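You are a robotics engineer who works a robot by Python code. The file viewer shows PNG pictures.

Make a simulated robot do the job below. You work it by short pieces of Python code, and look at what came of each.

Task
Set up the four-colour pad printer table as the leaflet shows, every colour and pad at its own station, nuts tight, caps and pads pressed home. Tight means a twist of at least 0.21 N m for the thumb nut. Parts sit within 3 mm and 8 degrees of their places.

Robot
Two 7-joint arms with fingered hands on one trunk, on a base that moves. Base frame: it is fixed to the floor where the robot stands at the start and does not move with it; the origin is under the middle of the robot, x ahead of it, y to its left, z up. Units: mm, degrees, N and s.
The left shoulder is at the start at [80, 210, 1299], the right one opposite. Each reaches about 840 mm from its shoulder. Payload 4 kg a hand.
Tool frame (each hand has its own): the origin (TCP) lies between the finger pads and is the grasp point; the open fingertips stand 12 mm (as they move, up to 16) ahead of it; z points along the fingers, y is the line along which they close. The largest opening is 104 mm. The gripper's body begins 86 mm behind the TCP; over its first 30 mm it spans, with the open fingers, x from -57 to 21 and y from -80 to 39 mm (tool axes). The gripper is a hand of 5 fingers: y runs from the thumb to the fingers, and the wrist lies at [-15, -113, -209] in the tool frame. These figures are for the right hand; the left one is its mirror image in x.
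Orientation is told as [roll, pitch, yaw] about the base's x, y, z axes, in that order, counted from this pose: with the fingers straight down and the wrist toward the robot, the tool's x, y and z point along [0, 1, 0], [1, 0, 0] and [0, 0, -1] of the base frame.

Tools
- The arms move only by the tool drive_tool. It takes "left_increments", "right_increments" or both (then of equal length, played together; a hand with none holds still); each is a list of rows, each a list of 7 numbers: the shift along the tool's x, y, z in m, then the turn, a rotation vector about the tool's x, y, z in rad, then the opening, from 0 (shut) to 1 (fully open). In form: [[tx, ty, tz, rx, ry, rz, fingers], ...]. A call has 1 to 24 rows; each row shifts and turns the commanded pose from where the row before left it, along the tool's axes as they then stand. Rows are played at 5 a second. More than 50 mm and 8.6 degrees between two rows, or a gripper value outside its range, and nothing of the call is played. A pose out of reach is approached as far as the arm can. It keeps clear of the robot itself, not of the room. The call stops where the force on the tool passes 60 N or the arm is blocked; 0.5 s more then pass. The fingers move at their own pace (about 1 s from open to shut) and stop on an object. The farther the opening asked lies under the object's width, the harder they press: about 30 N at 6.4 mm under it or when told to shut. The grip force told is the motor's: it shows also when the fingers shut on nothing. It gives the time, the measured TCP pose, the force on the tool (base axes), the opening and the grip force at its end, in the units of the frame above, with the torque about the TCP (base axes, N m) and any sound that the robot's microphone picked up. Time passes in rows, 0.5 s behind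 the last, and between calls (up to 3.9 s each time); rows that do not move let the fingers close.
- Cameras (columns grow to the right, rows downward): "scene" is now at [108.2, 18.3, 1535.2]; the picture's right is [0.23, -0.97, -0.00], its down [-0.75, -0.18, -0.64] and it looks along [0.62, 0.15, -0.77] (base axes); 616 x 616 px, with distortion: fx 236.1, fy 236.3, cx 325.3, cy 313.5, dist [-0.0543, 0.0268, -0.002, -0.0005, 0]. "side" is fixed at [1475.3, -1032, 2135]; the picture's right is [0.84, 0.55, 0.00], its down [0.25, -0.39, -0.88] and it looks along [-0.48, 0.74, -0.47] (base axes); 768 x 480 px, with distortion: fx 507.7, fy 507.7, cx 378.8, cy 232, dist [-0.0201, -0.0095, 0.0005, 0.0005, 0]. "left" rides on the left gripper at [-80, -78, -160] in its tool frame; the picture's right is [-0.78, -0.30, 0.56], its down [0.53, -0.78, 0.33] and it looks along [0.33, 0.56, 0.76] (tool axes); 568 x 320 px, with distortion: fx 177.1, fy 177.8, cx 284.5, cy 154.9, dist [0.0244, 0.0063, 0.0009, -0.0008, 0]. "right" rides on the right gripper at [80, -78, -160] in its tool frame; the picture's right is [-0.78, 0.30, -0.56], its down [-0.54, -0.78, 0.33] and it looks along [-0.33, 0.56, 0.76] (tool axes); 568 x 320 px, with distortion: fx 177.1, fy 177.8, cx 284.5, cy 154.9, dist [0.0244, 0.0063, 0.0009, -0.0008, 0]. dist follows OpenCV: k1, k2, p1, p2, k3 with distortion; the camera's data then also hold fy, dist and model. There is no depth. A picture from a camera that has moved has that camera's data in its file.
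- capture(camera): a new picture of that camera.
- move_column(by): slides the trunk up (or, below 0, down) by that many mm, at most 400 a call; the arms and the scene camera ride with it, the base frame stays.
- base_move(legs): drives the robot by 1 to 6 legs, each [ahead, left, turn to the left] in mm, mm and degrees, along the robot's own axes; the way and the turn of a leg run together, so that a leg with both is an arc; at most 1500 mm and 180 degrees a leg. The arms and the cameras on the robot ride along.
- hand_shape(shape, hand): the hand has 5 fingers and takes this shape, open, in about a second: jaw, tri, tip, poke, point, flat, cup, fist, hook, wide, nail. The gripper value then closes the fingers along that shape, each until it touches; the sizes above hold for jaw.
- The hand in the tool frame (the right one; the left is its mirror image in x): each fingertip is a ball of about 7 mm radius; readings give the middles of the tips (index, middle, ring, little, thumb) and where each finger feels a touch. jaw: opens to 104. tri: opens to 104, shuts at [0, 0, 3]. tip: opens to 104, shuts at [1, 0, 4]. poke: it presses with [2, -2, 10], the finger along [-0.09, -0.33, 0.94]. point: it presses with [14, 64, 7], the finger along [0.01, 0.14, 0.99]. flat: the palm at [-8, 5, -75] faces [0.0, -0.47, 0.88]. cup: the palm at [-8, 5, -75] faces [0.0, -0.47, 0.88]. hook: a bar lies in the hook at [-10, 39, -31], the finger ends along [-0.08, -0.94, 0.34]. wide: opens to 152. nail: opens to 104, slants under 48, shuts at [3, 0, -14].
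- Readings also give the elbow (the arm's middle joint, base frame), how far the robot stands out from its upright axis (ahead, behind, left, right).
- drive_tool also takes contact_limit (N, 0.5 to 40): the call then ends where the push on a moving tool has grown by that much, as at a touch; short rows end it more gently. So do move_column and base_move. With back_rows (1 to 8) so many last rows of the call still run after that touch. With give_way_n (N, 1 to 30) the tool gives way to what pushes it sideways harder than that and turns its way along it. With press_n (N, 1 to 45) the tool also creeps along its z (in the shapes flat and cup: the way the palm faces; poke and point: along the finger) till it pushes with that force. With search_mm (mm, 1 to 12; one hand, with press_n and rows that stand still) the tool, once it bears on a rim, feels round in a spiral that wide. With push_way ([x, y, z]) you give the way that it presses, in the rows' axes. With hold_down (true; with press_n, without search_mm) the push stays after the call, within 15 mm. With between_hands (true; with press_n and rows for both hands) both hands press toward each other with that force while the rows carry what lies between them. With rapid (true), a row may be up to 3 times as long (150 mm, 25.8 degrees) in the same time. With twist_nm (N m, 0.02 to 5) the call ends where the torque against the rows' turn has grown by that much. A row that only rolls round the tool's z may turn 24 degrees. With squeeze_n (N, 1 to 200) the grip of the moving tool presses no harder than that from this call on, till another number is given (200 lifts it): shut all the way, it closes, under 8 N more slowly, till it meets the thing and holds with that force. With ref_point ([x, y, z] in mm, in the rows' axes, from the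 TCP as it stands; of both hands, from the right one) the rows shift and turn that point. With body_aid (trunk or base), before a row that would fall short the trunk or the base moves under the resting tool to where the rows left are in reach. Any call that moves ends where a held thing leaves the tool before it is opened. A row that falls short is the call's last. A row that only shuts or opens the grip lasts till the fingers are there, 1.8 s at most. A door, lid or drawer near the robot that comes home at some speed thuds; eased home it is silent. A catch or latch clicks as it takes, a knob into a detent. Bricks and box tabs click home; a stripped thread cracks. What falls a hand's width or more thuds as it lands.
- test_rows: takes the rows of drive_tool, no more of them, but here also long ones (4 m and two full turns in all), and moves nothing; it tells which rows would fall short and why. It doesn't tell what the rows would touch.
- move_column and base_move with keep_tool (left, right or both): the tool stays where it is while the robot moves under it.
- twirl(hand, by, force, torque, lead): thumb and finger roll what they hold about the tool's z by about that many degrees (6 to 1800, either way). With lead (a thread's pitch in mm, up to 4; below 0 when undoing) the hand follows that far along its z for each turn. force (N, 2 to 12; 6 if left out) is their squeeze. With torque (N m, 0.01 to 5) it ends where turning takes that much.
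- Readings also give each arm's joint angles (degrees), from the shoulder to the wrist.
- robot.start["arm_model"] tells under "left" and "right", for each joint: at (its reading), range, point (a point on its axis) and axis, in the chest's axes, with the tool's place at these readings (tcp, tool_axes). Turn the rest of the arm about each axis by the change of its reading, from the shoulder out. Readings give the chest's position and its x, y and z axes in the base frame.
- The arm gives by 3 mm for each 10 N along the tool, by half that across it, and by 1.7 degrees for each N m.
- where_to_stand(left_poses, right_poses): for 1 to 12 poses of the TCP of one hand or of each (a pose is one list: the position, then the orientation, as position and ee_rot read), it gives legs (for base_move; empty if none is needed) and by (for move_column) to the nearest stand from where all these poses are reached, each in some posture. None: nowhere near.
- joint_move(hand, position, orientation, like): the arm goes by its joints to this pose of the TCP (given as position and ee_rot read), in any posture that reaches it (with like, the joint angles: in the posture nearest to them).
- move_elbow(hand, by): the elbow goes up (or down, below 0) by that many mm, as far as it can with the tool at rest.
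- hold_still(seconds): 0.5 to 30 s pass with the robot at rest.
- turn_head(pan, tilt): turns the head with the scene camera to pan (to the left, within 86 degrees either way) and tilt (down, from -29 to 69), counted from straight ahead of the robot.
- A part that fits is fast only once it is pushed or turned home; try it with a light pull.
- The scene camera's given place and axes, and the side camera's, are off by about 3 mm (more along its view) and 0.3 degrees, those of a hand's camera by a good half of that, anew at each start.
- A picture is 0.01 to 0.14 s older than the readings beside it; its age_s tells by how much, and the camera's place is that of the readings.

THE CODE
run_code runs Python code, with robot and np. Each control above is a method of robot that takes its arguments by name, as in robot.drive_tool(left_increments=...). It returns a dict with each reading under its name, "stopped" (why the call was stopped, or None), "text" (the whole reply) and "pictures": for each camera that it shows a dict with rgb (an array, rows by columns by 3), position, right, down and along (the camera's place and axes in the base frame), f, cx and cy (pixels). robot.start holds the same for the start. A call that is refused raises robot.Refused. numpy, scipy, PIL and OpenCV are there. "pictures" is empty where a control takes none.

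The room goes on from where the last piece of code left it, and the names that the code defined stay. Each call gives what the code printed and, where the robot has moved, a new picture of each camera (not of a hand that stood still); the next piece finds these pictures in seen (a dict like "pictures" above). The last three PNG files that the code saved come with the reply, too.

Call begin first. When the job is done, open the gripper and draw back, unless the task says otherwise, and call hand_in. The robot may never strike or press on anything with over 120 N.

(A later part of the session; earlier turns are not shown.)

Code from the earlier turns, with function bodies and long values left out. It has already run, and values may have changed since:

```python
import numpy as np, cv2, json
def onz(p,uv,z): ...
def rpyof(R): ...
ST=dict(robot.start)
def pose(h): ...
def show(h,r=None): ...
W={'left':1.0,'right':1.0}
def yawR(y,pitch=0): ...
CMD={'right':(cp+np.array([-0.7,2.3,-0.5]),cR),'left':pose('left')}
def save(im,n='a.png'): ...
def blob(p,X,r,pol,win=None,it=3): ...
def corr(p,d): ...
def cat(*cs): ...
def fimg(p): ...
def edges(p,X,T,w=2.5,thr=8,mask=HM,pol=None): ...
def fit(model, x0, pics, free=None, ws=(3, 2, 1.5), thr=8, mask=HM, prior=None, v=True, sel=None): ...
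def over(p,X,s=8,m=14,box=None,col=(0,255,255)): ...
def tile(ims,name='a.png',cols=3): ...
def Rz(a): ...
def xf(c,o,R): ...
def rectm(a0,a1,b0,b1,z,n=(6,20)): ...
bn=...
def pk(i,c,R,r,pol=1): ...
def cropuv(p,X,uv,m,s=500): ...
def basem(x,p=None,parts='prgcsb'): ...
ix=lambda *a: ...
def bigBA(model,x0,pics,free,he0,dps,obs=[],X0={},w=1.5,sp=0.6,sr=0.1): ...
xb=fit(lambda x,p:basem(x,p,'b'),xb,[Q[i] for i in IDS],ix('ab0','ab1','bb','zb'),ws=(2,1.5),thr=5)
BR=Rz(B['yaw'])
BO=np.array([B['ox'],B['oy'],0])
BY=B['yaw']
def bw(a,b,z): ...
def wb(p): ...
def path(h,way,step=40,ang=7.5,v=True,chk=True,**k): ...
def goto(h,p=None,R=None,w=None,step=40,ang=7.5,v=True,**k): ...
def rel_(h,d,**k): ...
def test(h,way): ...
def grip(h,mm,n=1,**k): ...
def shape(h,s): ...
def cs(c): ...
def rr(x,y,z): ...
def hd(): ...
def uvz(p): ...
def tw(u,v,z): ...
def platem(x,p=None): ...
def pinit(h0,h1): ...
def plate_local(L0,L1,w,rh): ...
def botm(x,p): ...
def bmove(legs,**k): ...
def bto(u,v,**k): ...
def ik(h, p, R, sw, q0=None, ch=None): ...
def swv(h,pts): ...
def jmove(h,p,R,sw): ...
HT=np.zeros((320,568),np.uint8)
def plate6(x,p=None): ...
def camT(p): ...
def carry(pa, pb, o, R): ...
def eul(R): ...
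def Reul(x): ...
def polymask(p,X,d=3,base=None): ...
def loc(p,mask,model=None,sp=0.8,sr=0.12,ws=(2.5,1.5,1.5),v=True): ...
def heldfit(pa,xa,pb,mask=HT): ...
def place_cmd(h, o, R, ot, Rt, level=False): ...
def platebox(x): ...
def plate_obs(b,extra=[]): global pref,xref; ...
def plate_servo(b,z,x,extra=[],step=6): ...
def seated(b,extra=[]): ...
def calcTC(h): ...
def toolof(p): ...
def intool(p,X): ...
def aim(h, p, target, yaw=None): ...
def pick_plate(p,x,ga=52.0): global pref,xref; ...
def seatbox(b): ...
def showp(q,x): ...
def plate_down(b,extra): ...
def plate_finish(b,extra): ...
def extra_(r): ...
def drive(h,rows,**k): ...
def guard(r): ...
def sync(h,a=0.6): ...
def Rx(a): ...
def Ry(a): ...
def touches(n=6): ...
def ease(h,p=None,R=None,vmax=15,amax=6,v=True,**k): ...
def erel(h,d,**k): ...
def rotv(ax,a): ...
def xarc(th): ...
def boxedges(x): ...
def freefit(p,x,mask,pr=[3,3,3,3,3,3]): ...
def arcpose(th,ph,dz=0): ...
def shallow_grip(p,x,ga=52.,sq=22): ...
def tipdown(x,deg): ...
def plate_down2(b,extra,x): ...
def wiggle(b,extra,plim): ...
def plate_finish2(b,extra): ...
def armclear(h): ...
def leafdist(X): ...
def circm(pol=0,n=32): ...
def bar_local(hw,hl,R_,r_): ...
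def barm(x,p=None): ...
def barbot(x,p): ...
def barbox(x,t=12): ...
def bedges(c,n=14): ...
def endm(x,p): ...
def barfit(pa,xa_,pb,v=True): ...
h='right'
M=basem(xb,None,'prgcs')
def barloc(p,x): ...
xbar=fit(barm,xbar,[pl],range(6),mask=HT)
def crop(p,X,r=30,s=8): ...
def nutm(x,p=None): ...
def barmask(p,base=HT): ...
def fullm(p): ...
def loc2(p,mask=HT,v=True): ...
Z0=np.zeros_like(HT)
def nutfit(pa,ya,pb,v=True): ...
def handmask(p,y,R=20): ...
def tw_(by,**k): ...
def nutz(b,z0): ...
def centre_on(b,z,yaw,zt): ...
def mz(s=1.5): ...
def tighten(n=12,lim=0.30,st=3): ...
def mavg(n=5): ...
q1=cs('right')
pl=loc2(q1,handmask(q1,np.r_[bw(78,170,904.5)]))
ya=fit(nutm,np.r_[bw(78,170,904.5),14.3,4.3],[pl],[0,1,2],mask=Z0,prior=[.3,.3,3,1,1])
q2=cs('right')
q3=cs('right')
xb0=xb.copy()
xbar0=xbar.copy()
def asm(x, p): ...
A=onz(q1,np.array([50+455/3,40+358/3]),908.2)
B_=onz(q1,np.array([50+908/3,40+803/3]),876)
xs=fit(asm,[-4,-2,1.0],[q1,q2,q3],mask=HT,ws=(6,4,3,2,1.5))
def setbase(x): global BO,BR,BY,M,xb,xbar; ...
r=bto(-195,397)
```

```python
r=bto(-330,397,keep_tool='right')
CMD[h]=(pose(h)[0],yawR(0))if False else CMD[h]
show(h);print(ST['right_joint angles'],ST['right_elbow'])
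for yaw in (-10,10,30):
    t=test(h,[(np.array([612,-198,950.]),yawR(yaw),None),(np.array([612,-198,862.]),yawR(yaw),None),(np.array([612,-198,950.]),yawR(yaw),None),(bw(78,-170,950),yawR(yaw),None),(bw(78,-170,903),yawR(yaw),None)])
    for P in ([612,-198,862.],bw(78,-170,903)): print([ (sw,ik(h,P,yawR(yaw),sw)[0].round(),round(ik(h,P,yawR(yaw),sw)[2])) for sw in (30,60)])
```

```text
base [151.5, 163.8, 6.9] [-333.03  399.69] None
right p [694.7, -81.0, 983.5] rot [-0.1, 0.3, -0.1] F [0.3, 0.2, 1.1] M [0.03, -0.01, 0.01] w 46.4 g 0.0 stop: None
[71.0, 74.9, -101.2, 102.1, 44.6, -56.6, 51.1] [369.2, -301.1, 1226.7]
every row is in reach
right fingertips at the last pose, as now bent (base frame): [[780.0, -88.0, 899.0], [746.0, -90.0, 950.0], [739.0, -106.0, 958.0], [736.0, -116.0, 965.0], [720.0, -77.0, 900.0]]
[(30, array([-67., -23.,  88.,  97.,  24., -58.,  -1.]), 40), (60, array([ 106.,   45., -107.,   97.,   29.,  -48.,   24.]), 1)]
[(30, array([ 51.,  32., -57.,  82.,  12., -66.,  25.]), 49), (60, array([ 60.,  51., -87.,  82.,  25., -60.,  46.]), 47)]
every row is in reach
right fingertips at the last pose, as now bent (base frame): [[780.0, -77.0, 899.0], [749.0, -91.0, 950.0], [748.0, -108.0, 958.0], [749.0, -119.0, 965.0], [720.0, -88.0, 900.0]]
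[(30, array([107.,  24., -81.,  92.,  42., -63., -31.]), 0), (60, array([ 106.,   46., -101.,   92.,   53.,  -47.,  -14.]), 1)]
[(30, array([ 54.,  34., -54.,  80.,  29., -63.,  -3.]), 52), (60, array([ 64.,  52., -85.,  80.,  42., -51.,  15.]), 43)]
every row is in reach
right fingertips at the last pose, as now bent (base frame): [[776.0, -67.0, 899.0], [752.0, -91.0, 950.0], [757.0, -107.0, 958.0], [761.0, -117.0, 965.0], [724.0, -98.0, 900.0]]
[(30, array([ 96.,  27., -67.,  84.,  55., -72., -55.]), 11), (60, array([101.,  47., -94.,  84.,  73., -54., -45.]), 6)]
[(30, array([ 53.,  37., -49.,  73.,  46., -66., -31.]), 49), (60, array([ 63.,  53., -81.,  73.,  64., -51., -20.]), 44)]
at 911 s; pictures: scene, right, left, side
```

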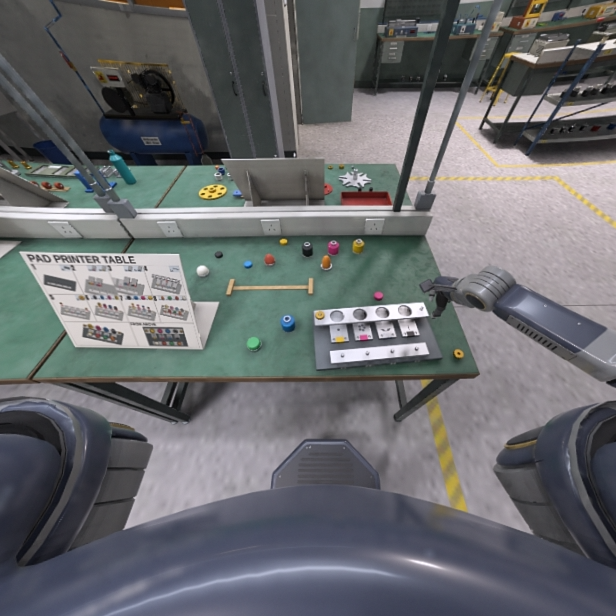

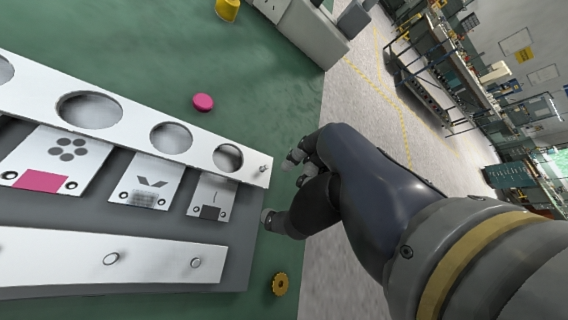

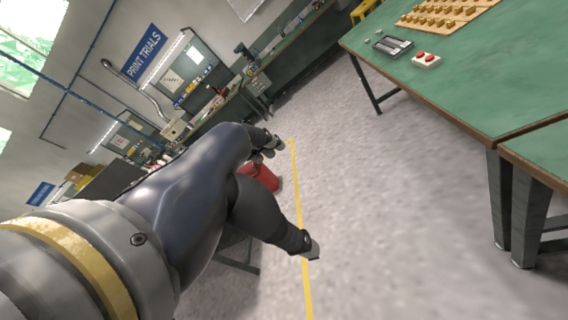

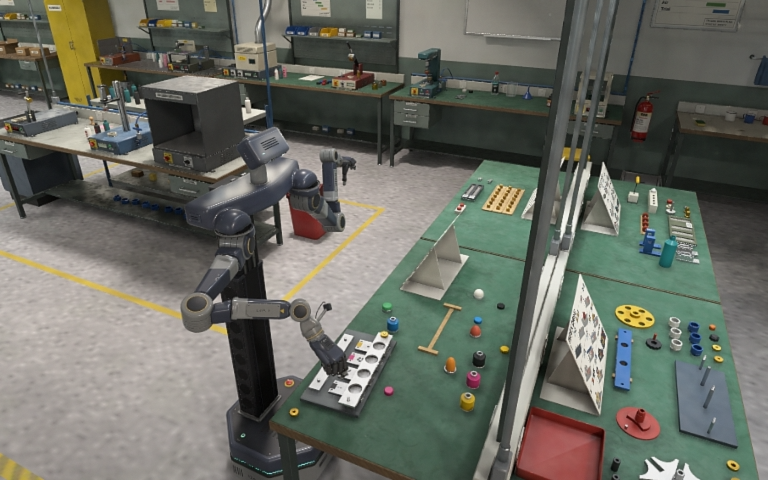

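```python
r=bto(-340,295,keep_tool='right')
print(ST['right_joint angles'],ST['right_elbow'])
goto(h,[620,-240,940],yawR(5),w=60/104)
m1=cs('right')
goto(h,[590,-200,915],yawR(0))
m2=cs('right')
Lm=[loc2(p) for p in (m1,m2)]
c=blob if False else None
save(np.hstack([crop(p,[612,-198,860],40,6) for p in (m1,m2)]),'a.png')
```

```text
base [157.9, 63.5, 7.5] [-339.25  299.38] None
[55.2, 70.6, -99.2, 104.5, 35.6, -69.0, 66.1] [440.0, -361.6, 1205.9]
right p [620.6, -238.2, 939.1] rot [0.1, 0.1, 5.0] F [1.8, -0.6, 0.3] M [0.0, 0.02, -0.01] w 58.2 g 0.3 stop: None
    meas-cmd [ 0.6  1.8 -0.9] [ 0.09  0.11 -0.  ] q [92.1, 76.9, -116.4, 109.6, 42.7, -39.4, 41.6] elb [271.6, -430.3, 1240.7]
right p [588.9, -199.3, 916.2] rot [0.0, 0.1, 0.1] F [0.8, 0.1, 0.6] M [0.01, 0.01, -0.03] w 58.2 g 0.1 stop: None
    meas-cmd [-1.1  0.7  1.2] [-0.   0.1  0.1] q [95.4, 64.8, -120.9, 115.6, 23.4, -50.1, 52.9] elb [256.5, -412.4, 1183.5]
 loc [-0.11  0.49  0.25 -0.05 -0.03 -0.19] n 143 med 0.15
 loc [-0.29  0.3   0.35  0.05  0.06 -0.12] n 163 med 0.17
at 919 s; pictures: scene, right, left, side, a.png
```

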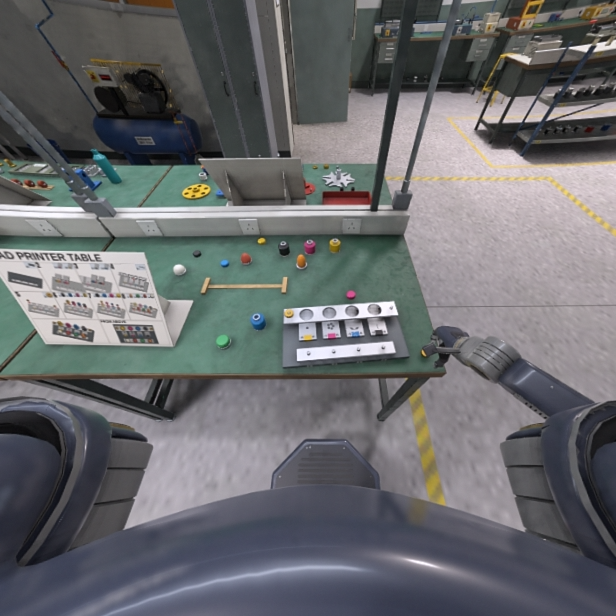

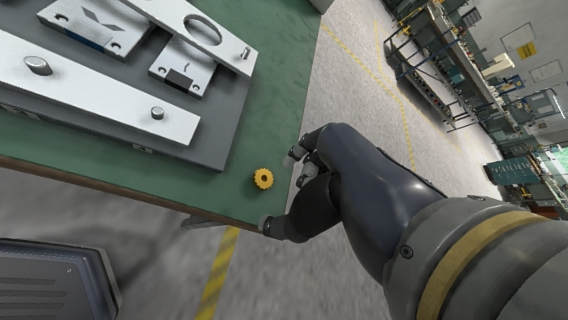

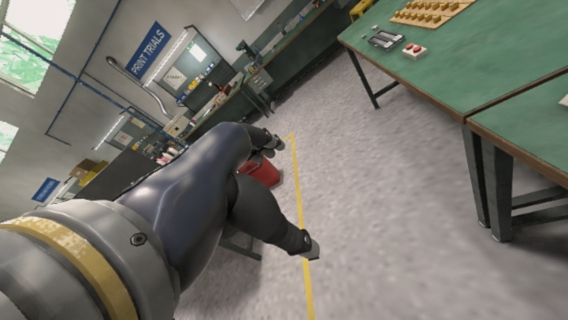

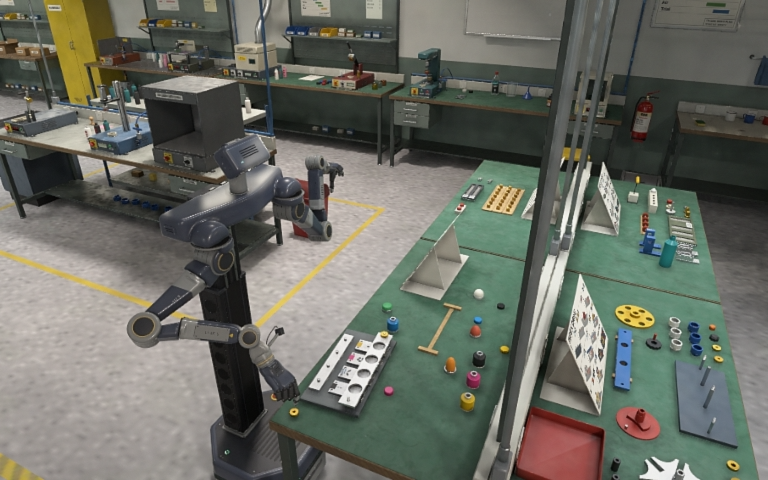

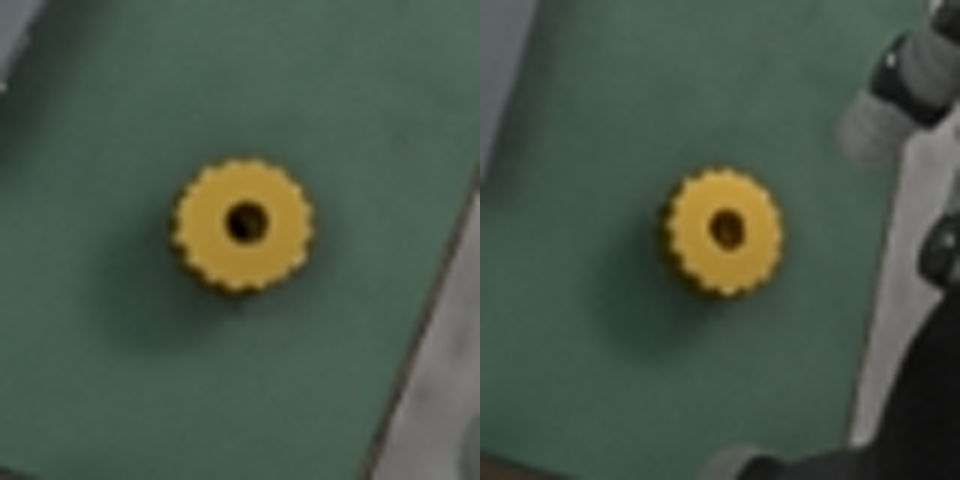

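```python
g=onz(m2,np.array([264,178.]),863.3)
xm=fit(nutm,[g[0],g[1],863.3,14.2,4.4],Lm,mask=Z0)
goto(h,[xm[0],xm[1],885],yawR(0),w=44/104,step=15)
m3=cs('right')
y=fit(nutm,np.r_[xm[:2],863.3,xm[3:]],[m3],[0,1,3,4],mask=Z0)
pt,Rt=aim(h,m3,[y[0],y[1],866],0)
r=ease(h,pt,Rt,vmax=4,contact_limit=4)
m4=cs('right')
y=fit(nutm,y,[m4],[0,1,3,4],mask=Z0);print(intool(m4,y[:3]))
pt,Rt=aim(h,m4,[y[0],y[1],865.5],0)
goto(h,pt,Rt)
r=rel_(h,[0,0,-5],step=0.6,contact_limit=3)
m5=cs('right')
y=fit(nutm,y,[m5],[0,1,3,4],mask=Z0);print(intool(m5,y[:3]),CMD[h][0])
tile([over(m5,nutm(y)[0],s=8,m=25)],'a.png',2)
```

```text
fit [ 614.24 -195.73  862.6    14.21    4.62] sd [0.2  0.12 0.48 0.07 0.07] n [52, 52] med px 0.10
right p [614.5, -195.7, 885.2] rot [0.1, 0.2, 0.2] F [-1.0, 0.0, -0.5] M [0.02, -0.02, 0.02] w 44.2 g 0.1 stop: None
    meas-cmd [0.26 0.03 0.2 ] [0.1 0.2 0.2] q [90.5, 60.5, -120.0, 107.4, 22.1, -47.6, 52.4] elb [279.2, -404.2, 1162.3]
 fit [ 614.68 -196.4   863.3    14.34    4.38] sd [0.14 0.13 0.15 0.12] n [47] med px 0.23
right p [614.2, -196.2, 866.1] rot [0.1, 0.2, 0.2] F [-0.2, -0.1, 0.6] M [-0.03, -0.02, 0.0] w 44.2 g 0.0 stop: None
    meas-cmd [ 0.1  -0.97  0.36] [0.1 0.2 0.3] q [90.9, 58.0, -121.6, 104.7, 19.4, -45.7, 52.5] elb [274.6, -396.6, 1149.4]
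 fit [ 614.24 -196.56  863.3    14.66    4.21] sd [0.17 0.12 0.12 0.2 ] n [43] med px 0.20
[ 0.3  -0.24  2.48]
right p [614.7, -195.4, 864.5] rot [0.1, -0.3, -0.4] F [-0.1, 0.6, 0.4] M [0.01, 0.02, 0.0] w 44.2 g 0.0 stop: None
    meas-cmd [ 0.84 -0.47 -0.97] [ 0.1  -0.3  -0.08] q [91.7, 57.4, -121.9, 104.8, 18.1, -45.7, 52.9] elb [273.2, -394.9, 1148.6]
right p [613.3, -194.5, 861.8] rot [0.1, -0.2, -0.4] F [-0.2, -0.7, 0.8] M [0.0, 0.02, -0.01] w 44.1 g 0.0 stop: stopped in row 9 (right hand): the force on the tool changed by as much as was asked; the commanded pose now lies on the row's line, as far along as the tool got
    meas-cmd [-0.56  0.43  0.  ] [ 0.1  -0.2  -0.08] q [91.5, 56.9, -122.0, 104.3, 17.7, -45.5, 52.9] elb [273.8, -392.9, 1146.7]
 fit [ 615.39 -195.04  863.3    14.61    4.16] sd [0.12 0.13 0.1  0.19] n [44] med px 0.22
[-0.62  0.63 -1.11] [ 613.86 -194.93  861.8 ]
at 928 s; pictures: scene, right, side, a.png
```

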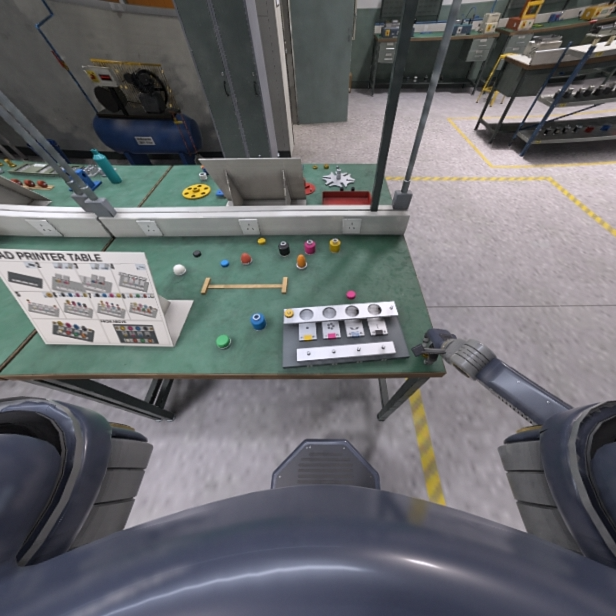

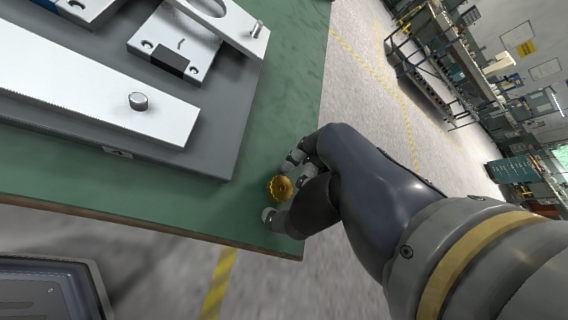

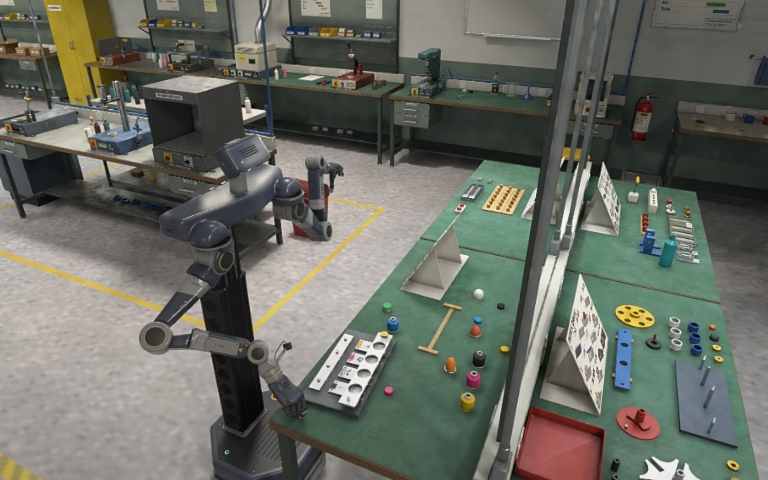

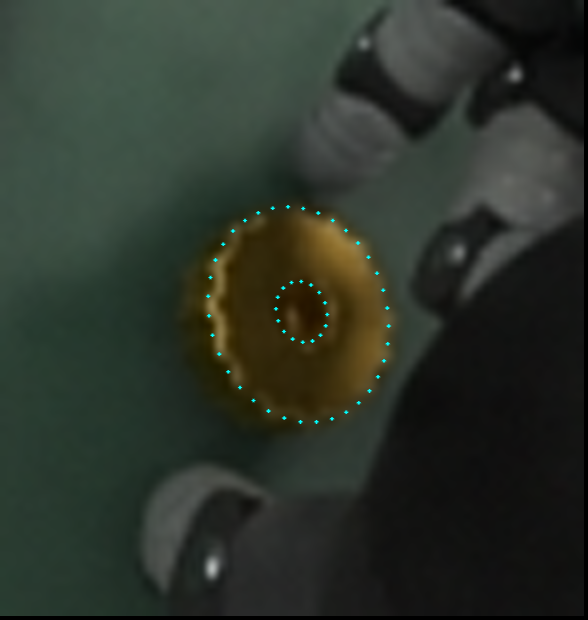

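```python
cp,cR=CMD[h]
goto(h,cp+cR@[-0.3,0,-0.6])
r=grip(h,0,n=3,squeeze_n=10);show(h,r);print(r['right_fingertips'],r.get('right_touch'))
m6=cs('right')
y=fit(nutm,y,[m6],[0,1,3,4],mask=Z0);print(intool(m6,y[:3]))
r=rel_(h,[0,0,18],step=6)
m7=cs('right');y7=nutfit(m6,np.r_[y,0,0],m7)
assert 22<r['right_width']<31
cp,cR=CMD[h]
ease(h,[cp[0],cp[1],938],vmax=18)
S=bw(78,-170,0)
ease(h,[S[0]+0.5,S[1]+1,936],yawR(12),vmax=22)
ease(h,[S[0]+0.5,S[1]+1,924],vmax=6)
m8=cs('right');y8=nutfit(m7,y7,m8)
pl=loc2(m8,handmask(m8,y8));o,R=carry(m8,pl,y8[:3],np.eye(3));print(wb(o))
save(over(pl,np.r_[fullm(pl)[0],nutm(np.r_[o,y8[3:]])[0]],s=3,box=(50,60,400,320)),'a.png')
```

```text
right p [614.6, -195.9, 863.3] rot [0.1, -0.2, -0.4] F [0.0, 0.0, -0.2] M [0.0, -0.02, 0.04] w 44.1 g 0.1 stop: None
    meas-cmd [ 0.74 -0.67  0.9 ] [ 0.1  -0.2  -0.08] q [91.7, 57.0, -122.1, 104.4, 17.8, -45.5, 52.9] elb [272.6, -391.7, 1146.7]
right p [614.7, -195.8, 863.2] rot [0.1, -0.3, -0.4] F [-0.3, -0.5, 0.3] M [0.0, 0.02, -0.01] w 27.3 g 9.5 stop: None
[[0.7, 20.0, 4.5], [-7.7, -3.7, -52.6], [-24.8, -7.0, -61.2], [-34.4, -7.4, -67.0], [0.4, -20.2, 3.7]] [[-0.4, 15.4, 3.9], None, None, None, [-0.1, -14.4, 2.8]]
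 fit [ 614.95 -194.87  863.3    14.6     4.48] sd [0.15 0.12 0.09 0.21] n [37] med px 0.18
[ 0.12  0.56 -1.27]
right p [613.3, -195.2, 880.8] rot [0.1, -0.3, -0.4] F [0.0, 0.4, -1.1] M [0.04, -0.02, -0.01] w 27.4 g 9.1 stop: None
    meas-cmd [-0.56  0.03  0.4 ] [ 0.1  -0.3  -0.08] q [91.6, 59.1, -120.5, 107.1, 20.3, -47.4, 52.4] elb [274.6, -401.1, 1156.0]
 nut in tool [-0.08  0.37 -1.27] tilt [ 0.13 -0.21]
right p [614.1, -196.5, 938.4] rot [0.1, -0.3, -0.4] F [-1.0, 0.1, -1.2] M [0.0, 0.04, -0.05] w 27.4 g 10.0 stop: None
    meas-cmd [ 0.24 -1.27  0.4 ] [ 0.1  -0.3  -0.08] q [90.7, 65.5, -113.8, 114.7, 29.0, -53.8, 51.1] elb [278.1, -414.9, 1184.4]
right p [751.6, -80.7, 937.0] rot [0.0, 0.0, 11.9] F [0.3, -0.2, -1.0] M [0.01, 0.01, 0.02] w 26.9 g 5.0 stop: None
    meas-cmd [1.1  0.58 1.  ] [-0.   0.  -0.1] q [52.2, 66.6, -98.6, 87.1, 41.4, -51.7, 44.5] elb [444.5, -347.9, 1187.2]
right p [751.3, -81.3, 925.9] rot [0.0, 0.0, 11.9] F [-0.2, 0.4, 0.0] M [0.01, 0.01, -0.02] w 26.7 g 4.4 stop: None
    meas-cmd [ 0.8  -0.02  1.9 ] [-0.   0.  -0.1] q [52.2, 65.3, -99.2, 86.0, 40.3, -50.6, 44.4] elb [443.2, -341.9, 1180.9]
 nut in tool [-0.92 -0.22 -1.27] tilt [-1.01 -0.19]
 loc [ 0.21  0.17 -0.81  0.03 -0.08 -0.13] n 178 med 0.13
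[  78.42 -170.53  926.77]
at 940 s; pictures: scene, right, side, a.png
```

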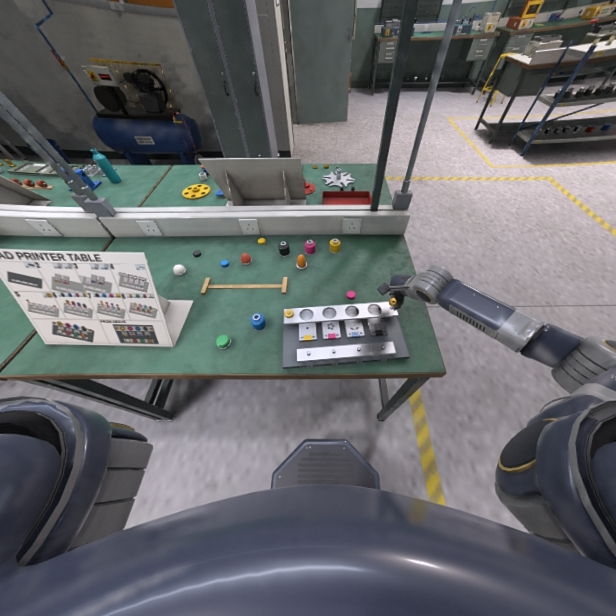

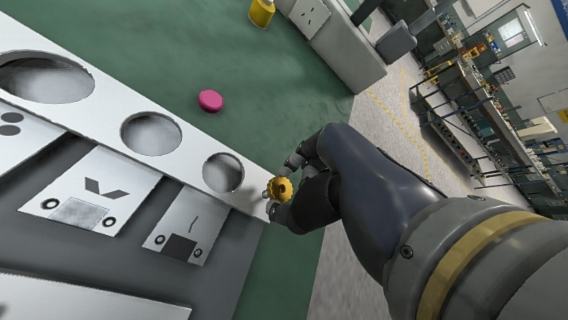

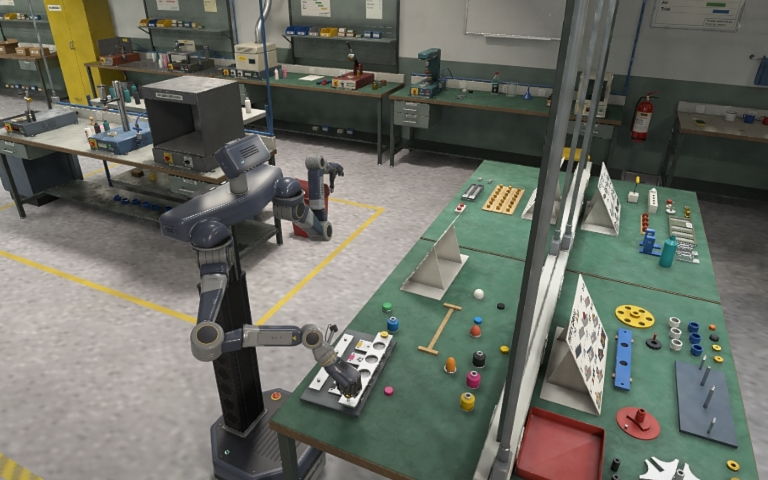

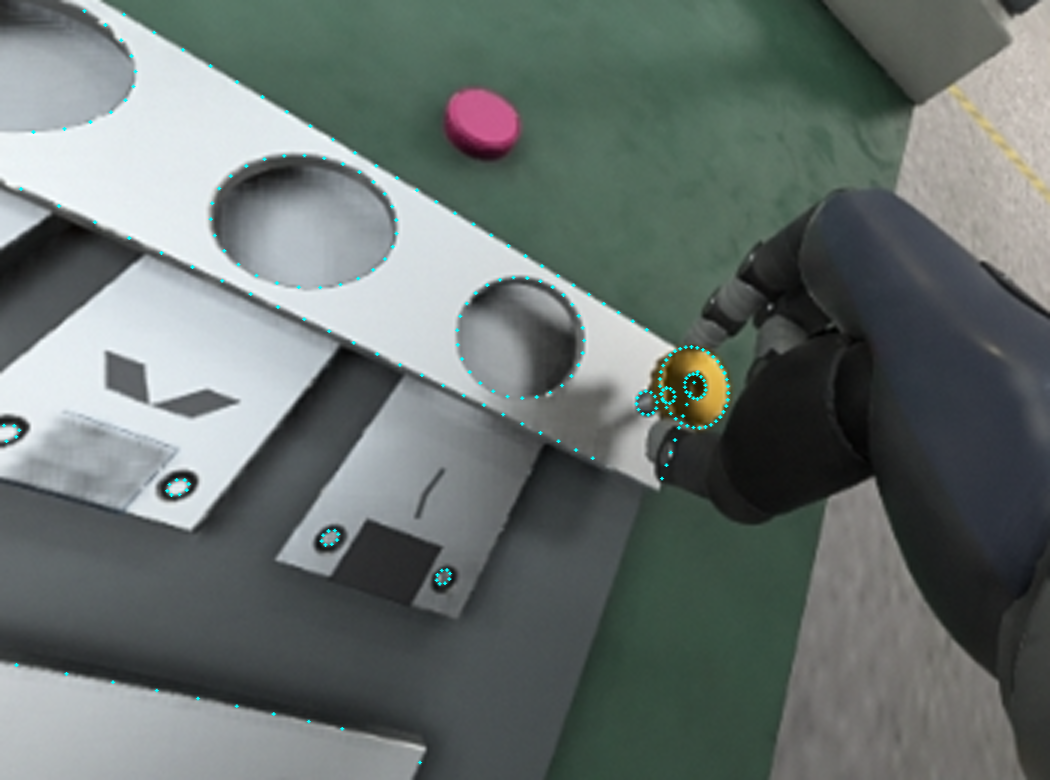

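```python
cp,cR=CMD[h]
goto(h,cp+BR@[-0.4,0.5,-3],step=1.5,v=False)
r=rel_(h,[0,0,-15],step=0.9,contact_limit=3)
m9=cs('right');y9=nutfit(m8,y8,m9)
pl=loc2(m9,handmask(m9,y9));o,R=carry(m9,pl,y9[:3],np.eye(3));print(wb(o),r['right_fingertips'],r.get('right_touch'))
tile([over(m9,nutm(y9)[0],s=8,m=20)],'a.png',2)
```

```text
right p [750.5, -79.4, 911.6] rot [0.0, 0.0, 11.9] F [-0.4, -1.0, -0.5] M [-0.04, 0.02, -0.03] w 25.7 g 5.7 stop: stopped in row 16 (right hand): the force on the tool changed by as much as was asked; the commanded pose now lies on the row's line, as far along as the tool got
    meas-cmd [ 0.49  1.48 -0.  ] [-0.   0.  -0.1] q [52.1, 63.3, -99.8, 84.5, 38.3, -49.2, 44.5] elb [443.6, -342.6, 1168.7]
 nut in tool [-1.26 -0.27 -1.27] tilt [ 0.92 -1.82]
 loc [ 0.87  0.87 -0.14 -0.01 -0.02 -0.19] n 172 med 0.15
[  77.51 -170.16  911.63] [[0.1, 19.6, 4.5], [-8.4, -1.9, -58.4], [-25.5, -5.3, -65.0], [-36.5, -6.0, -69.4], [-0.1, -20.2, 3.1]] [[-0.8, 14.7, 4.2], None, None, None, [-1.9, -15.6, 2.8]]
at 948 s; pictures: scene, right, side, a.png
```

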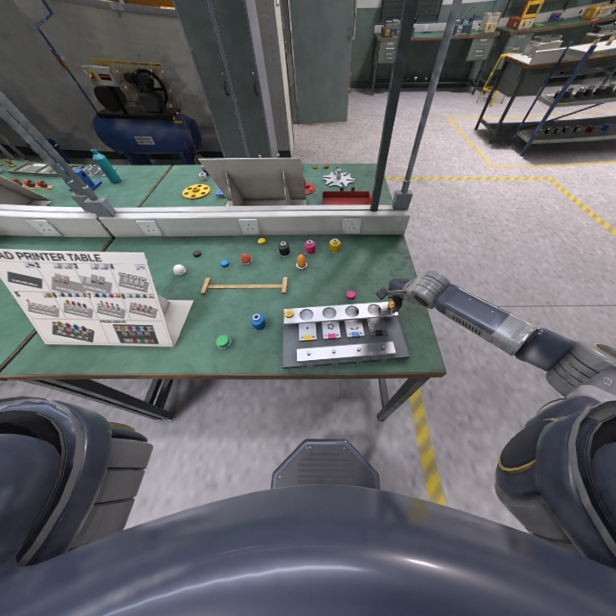

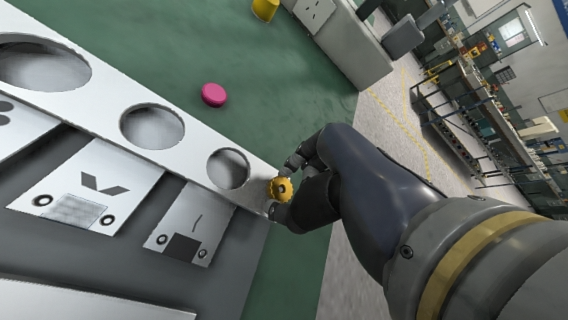

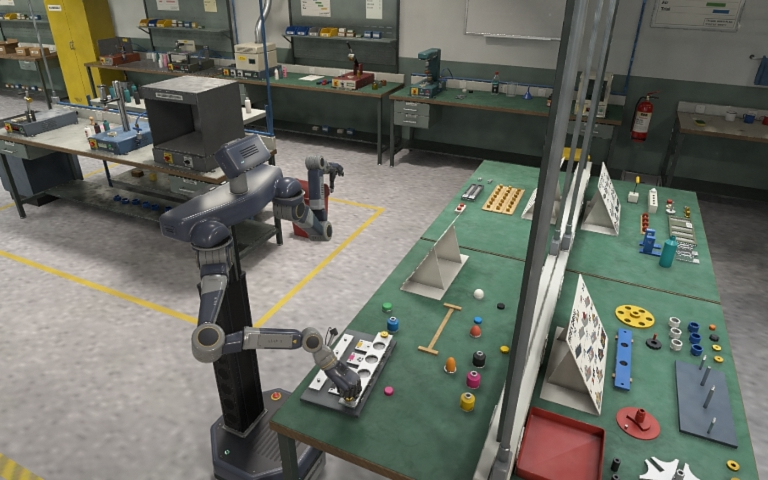

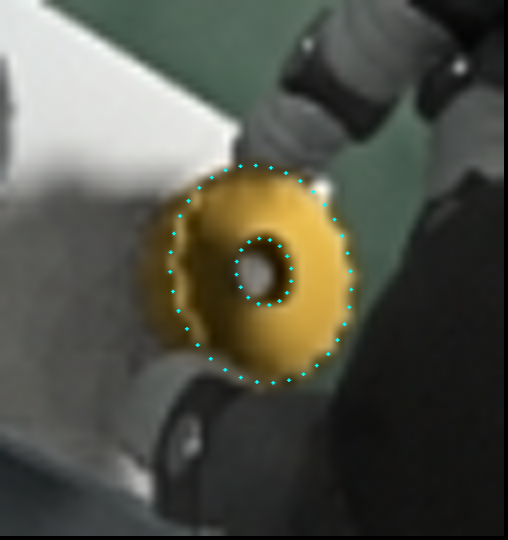

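```python
rel_(h,[0,0,-0.6])
r=tw_(360,force=6,torque=0.08,lead=1.5)
pl,ya=nutz(-170,909);ims=[over(pl,nutm(ya)[0],s=8,m=20)]
if not r['stopped']:
    r=tw_(650,force=6,torque=0.08,lead=1.25)
    pl,ya=nutz(-170,906);ims.append(over(pl,nutm(ya)[0],s=8,m=20))
tile(ims,'a.png',2)
```

```text
right p [750.5, -79.5, 911.9] rot [0.0, -0.1, 11.9] F [0.7, -0.5, 1.1] M [0.01, -0.01, 0.0] w 23.2 g 4.5 stop: None
    meas-cmd [0.49 1.38 0.9 ] [ 0.02 -0.1  -0.1 ] q [52.2, 63.3, -99.9, 84.5, 38.3, -49.1, 44.4] elb [443.6, -342.6, 1168.7]
  >> ['fingers rolled: 358.0', 'strokes: 10'] None
right p [751.2, -80.4, 907.9] rot [0.0, 0.0, 11.9] F [0.3, -0.7, 0.2] M [0.0, -0.01, 0.01] w 31.2 g 0.0 stop: None
 nut top [909.53  14.7    5.02] in tool [-0.89 -0.16 -1.61]
  >> ['fingers rolled: 650.0', 'strokes: 18'] None
right p [749.9, -81.0, 906.5] rot [0.0, 0.0, 11.9] F [0.0, -0.1, 0.0] M [0.02, -0.02, 0.0] w 28.3 g 0.1 stop: None
 nut top [906.47  14.45   5.34] in tool [-0.84  0.24 -0.65]
at 1010 s; pictures: scene, right, side, a.png
```

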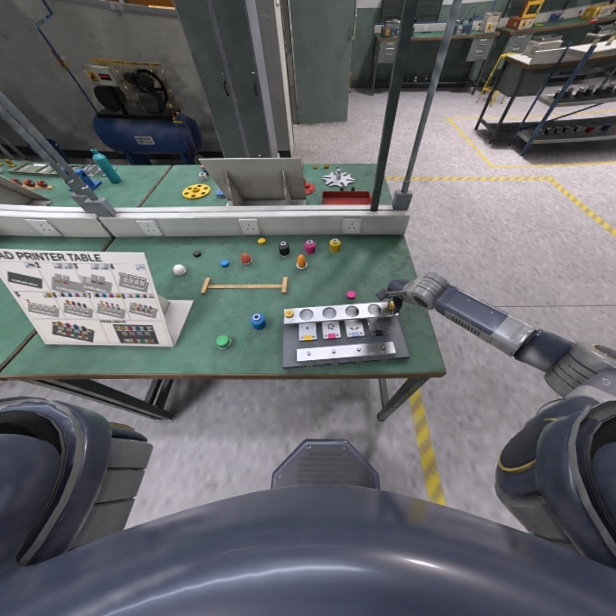

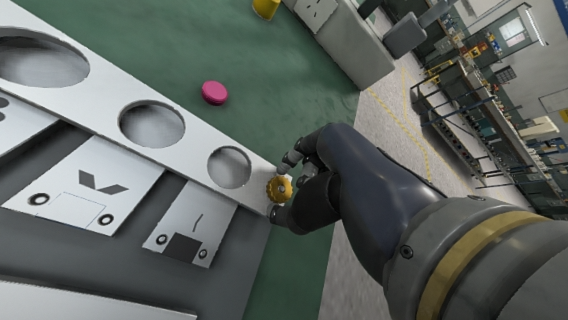

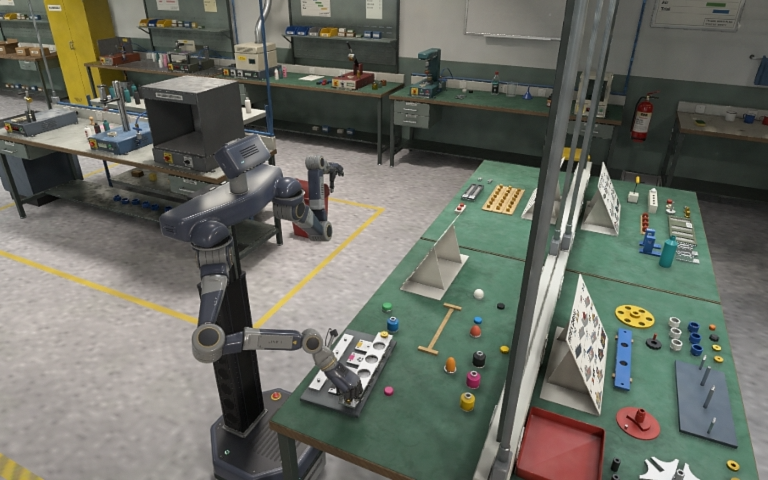

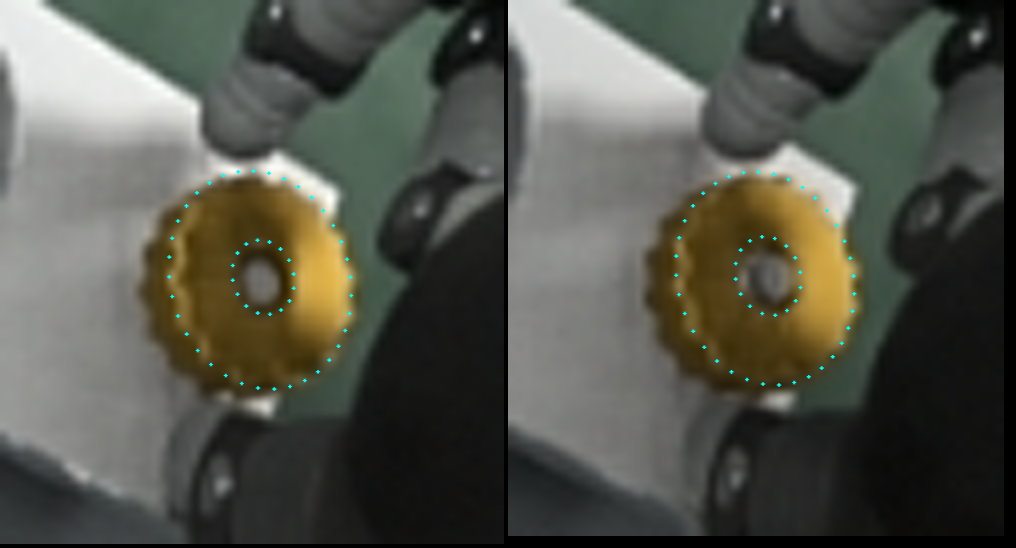

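```python
CMD[h]=pose(h);W[h]=30/104
r=drive(h,[[-0.0004,0,0.0012,0,0,0,33/104]]);show(h,r)
r=tw_(400,force=6,torque=0.1)
pl,ya=nutz(-170,904.5)
tile([over(pl,nutm(ya)[0],s=8,m=20)],'a.png',2)
```

```text
right p [750.6, -81.3, 905.0] rot [0.0, -0.1, 11.9] F [0.4, -0.1, 1.3] M [0.01, 0.05, -0.01] w 32.3 g 0.1 stop: None
  >> ['fingers rolled: 66.0', 'strokes: 2', 'stopped: the twist at the wrist rose to the torque asked for'] the twist at the wrist rose to the torque asked for
right p [750.0, -79.6, 905.3] rot [0.2, 0.1, 11.5] F [0.5, -0.3, -0.3] M [0.0, 0.02, 0.01] w 47.3 g 0.1 stop: the twist at the wrist rose to the torque asked for
 nut top [906.32  14.72   2.16] in tool [-3.32 -0.66 -1.42]
at 1029 s; pictures: scene, right, side, a.png
```

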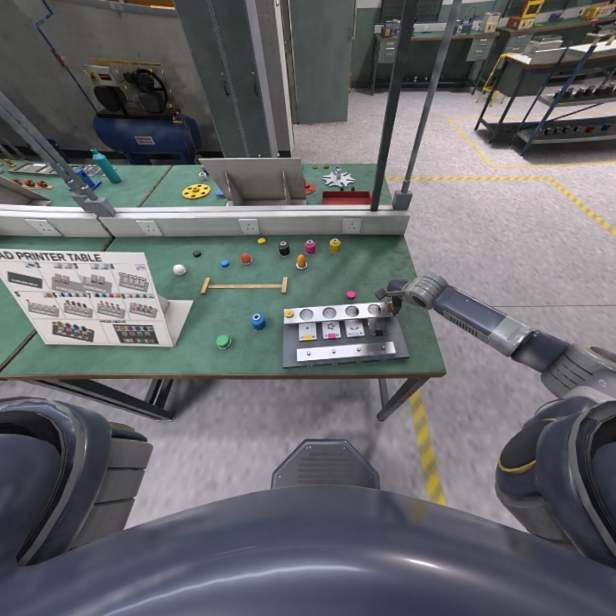

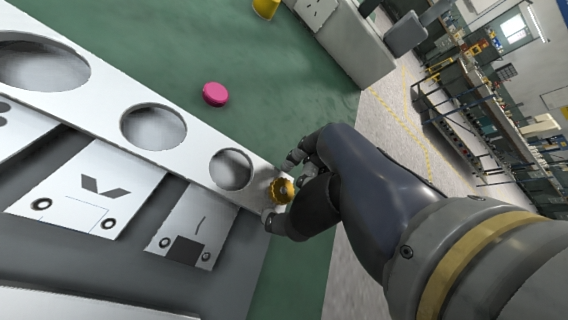

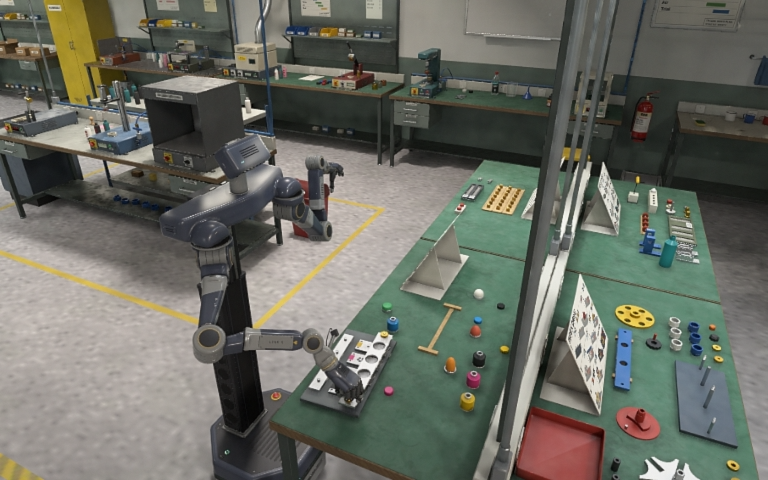

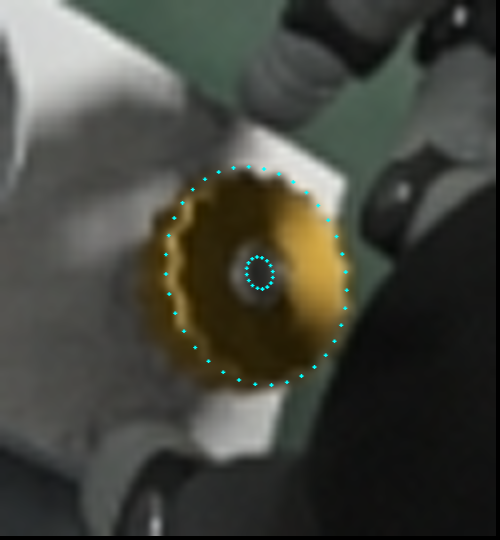

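```python
CMD[h]=pose(h);W[h]=46/104
cp,cR=CMD[h]
goto(h,cp+[0,0,1],yawR(32),v=False)
def stroke(b,yaw0,zt=905.0,sq=27,n=13,lim=0.30):
    centre_on(b,904.5,yaw0,zt+0.8)
    grip(h,36,n=1)
    centre_on(b,904.5,yaw0,zt)
    r=grip(h,0,n=3,squeeze_n=sq);show(h,r);print(r['right_fingertips'],r.get('right_touch'))
    out=[]
    if r['right_width']<29:
        for i in range(n):
            cp,cR=CMD[h];r=goto(h,cp,Rz(-3)@cR,ang=1.5,v=False,chk=False)
            m=r['right_moment'][2];out.append(m);ft=r['right_fingertips']
            print(i,'yaw',r['right_ee_rot'][2],'M',r['right_moment'],'F',r['right_force'],'w',r['right_width'],r['right_grip_force'],ft[0],ft[4])
            if len(out)>1 and (out[-1]+out[-2])/2>=lim: break
            if ft[4][2]<0.8 or r['right_width']<20.5 or abs(ft[4][0])>5: print('abort');break
    r=grip(h,40,n=1,squeeze_n=10);show(h,r)
    return out
s1=stroke(-170,32)
```

```text
off [ 0.18 -3.81 -0.1 ]
right p [748.9, -81.1, 906.2] rot [0.3, -0.2, 32.0] F [0.1, 0.1, -0.6] M [0.0, -0.01, 0.01] w 47.3 g 0.1 stop: None
    meas-cmd [-1.28  2.31 -0.  ] [ 0.36 -0.01  0.2 ] q [53.3, 68.6, -104.3, 79.3, 64.0, -35.9, 11.1] elb [446.2, -354.5, 1196.8]
 off [ 0.72  0.22 -0.71]
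right p [751.0, -81.9, 904.5] rot [0.2, -0.2, 32.0] F [0.0, 0.0, 0.3] M [-0.06, -0.01, -0.01] w 34.2 g 0.0 stop: None
    meas-cmd [ 0.1   1.29 -1.  ] [ 0.28 -0.06  0.2 ] q [53.1, 68.5, -104.3, 78.9, 64.1, -35.8, 10.9] elb [447.3, -353.8, 1197.1]
right p [750.5, -82.3, 904.1] rot [0.3, -0.1, 31.9] F [-0.9, -2.4, 0.0] M [-0.03, -0.02, -0.05] w 22.3 g 26.8 stop: None
[[0.7, 18.8, 4.7], [-7.6, -3.3, -56.7], [-24.8, -6.4, -63.6], [-36.4, -6.9, -69.2], [0.0, -19.3, 3.4]] [[1.2, 15.5, 3.9], None, None, None, [-0.2, -14.6, 3.0]]
0 yaw 28.9 M [0.05, 0.02, -0.03] F [-1.4, -2.1, -0.5] w 21.9 27.1 [0.7, 18.8, 4.7] [-1.8, -19.0, 2.7]
1 yaw 26.1 M [0.04, -0.02, 0.03] F [-2.5, -1.6, 0.6] w 21.5 26.7 [0.7, 18.8, 4.7] [-1.0, -19.9, 3.3]
2 yaw 22.9 M [-0.01, -0.03, 0.11] F [-1.6, -0.9, -0.8] w 21.6 27.0 [0.7, 18.8, 4.7] [-2.2, -20.3, 3.1]
3 yaw 19.9 M [0.0, 0.01, 0.12] F [0.2, -0.5, -0.1] w 21.5 27.3 [0.7, 18.8, 4.7] [-1.1, -20.2, 3.3]
4 yaw 16.9 M [0.01, -0.01, 0.15] F [-0.4, -1.9, 0.3] w 21.6 27.2 [0.7, 18.8, 4.7] [-1.1, -20.2, 3.3]
5 yaw 14.2 M [0.0, -0.02, 0.21] F [-2.3, -1.9, -0.2] w 21.5 26.9 [0.7, 18.8, 4.7] [-1.1, -20.2, 3.3]
6 yaw 11.0 M [0.01, 0.0, 0.16] F [-1.4, -2.4, -0.3] w 21.6 26.8 [0.7, 18.8, 4.7] [-0.1, -20.4, 2.9]
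7 yaw 8.2 M [0.01, 0.04, 0.16] F [-1.7, -2.8, 0.2] w 21.6 26.9 [0.7, 18.8, 4.7] [-0.1, -20.4, 2.9]
8 yaw 5.4 M [0.01, 0.0, 0.19] F [-0.7, -0.8, 0.0] w 21.6 27.1 [0.7, 18.8, 4.7] [-0.1, -20.4, 2.9]
9 yaw 2.2 M [0.03, -0.05, 0.19] F [-0.1, -2.6, 0.4] w 21.8 27.3 [2.7, 17.9, 3.9] [-1.8, -20.2, 3.4]
10 yaw -0.8 M [0.02, 0.0, 0.23] F [-1.5, -2.6, 0.1] w 21.0 26.6 [-0.7, 17.5, 4.3] [2.4, -19.8, 2.7]
11 yaw -3.9 M [-0.02, 0.01, 0.08] F [14.0, 1.9, -2.5] w 17.8 27.5 [1.5, 9.3, 1.9] [11.0, 11.1, -9.3]
abort
right p [756.1, -79.6, 904.8] rot [0.3, -0.1, -3.9] F [-0.4, -0.4, -0.6] M [-0.01, 0.03, -0.01] w 43.1 g 0.0 stop: None
at 1050 s; pictures: scene, right, side
```

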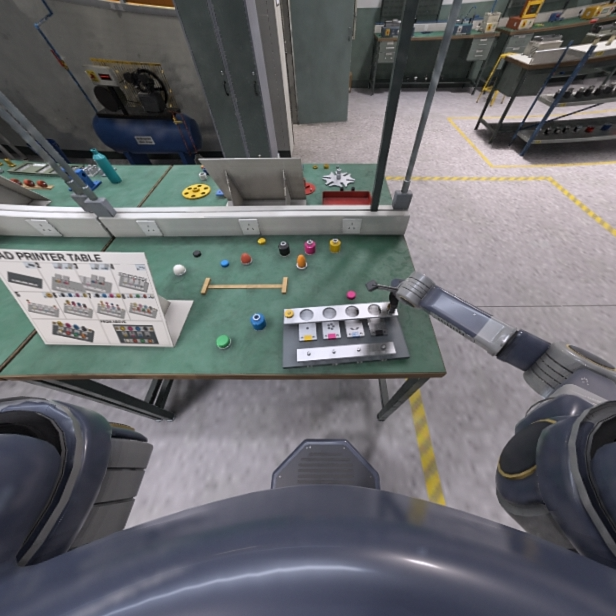

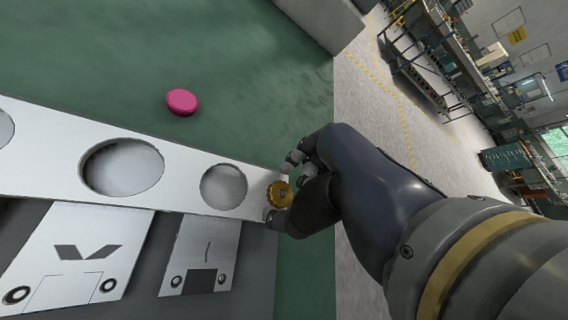

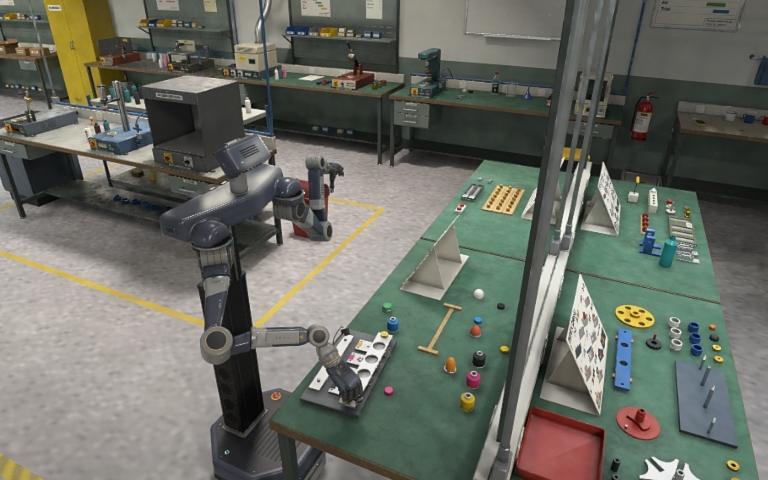

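```python
cp,cR=CMD[h]
goto(h,cp+[0,0,22],w=46/104,step=8,v=False)
goto(h,bw(60,-150,945),yawR(12),v=False)
q4=cs('right')
goto(h,bw(70,-60,945),yawR(12),v=False)
q5=cs('right')
xs=fit(asm,xs,[q4,q5],mask=HT,ws=(5,3,2,1.5));setbase(xs)
goto(h,bw(78,-170,930),yawR(20),v=False)
goto(h,bw(78,-170,909),yawR(20),step=6,v=False)
centre_on(-170,904.5,20,905.5)
centre_on(-170,904.5,20,905.0)
r=tw_(120,force=8,torque=0.3)
print(r['right_fingertips'],r['right_shape'])
```

```text
fit [-4.53 -2.58  1.68] sd [0.03 0.04 0.02] n [256, 255] med px 0.31
 off [ 0.21 -0.11 -2.01]
right p [750.0, -82.1, 905.2] rot [0.2, 0.2, 20.3] F [0.4, 0.2, -0.3] M [0.02, 0.03, 0.03] w 46.2 g 0.0 stop: None
    meas-cmd [-0.25  0.53 -1.79] [ 0.12  0.26 -0.  ] q [53.2, 63.7, -100.1, 81.9, 47.0, -43.6, 30.1] elb [436.6, -346.2, 1174.0]
 off [-0.64  0.04 -0.71]
right p [749.6, -81.8, 905.1] rot [0.2, 0.1, 20.3] F [0.4, 0.6, -0.5] M [-0.02, 0.04, 0.01] w 46.2 g 0.1 stop: None
    meas-cmd [-0.01  0.78 -1.18] [0.15 0.16 0.3 ] q [53.4, 63.6, -100.1, 82.2, 46.8, -43.7, 30.2] elb [437.2, -343.9, 1172.4]
  >> ['fingers rolled: 66.0', 'strokes: 2', 'stopped: it turns too hard, or the strokes slip, at about 0.25 N m'] it turns too hard, or the strokes slip, at about 0.25 N m
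right p [741.4, -67.1, 906.9] rot [0.5, -0.7, 39.5] F [0.3, -0.3, 0.2] M [-0.01, 0.01, 0.0] w 47.8 g 0.1 stop: it turns too hard, or the strokes slip, at about 0.25 N m
[[-0.2, 30.6, 3.5], [-8.8, -3.9, -46.6], [-24.5, -7.0, -56.5], [-35.5, -8.0, -62.0], [-0.6, -30.7, 2.7]] tip
at 1117 s; pictures: scene, right, side
```

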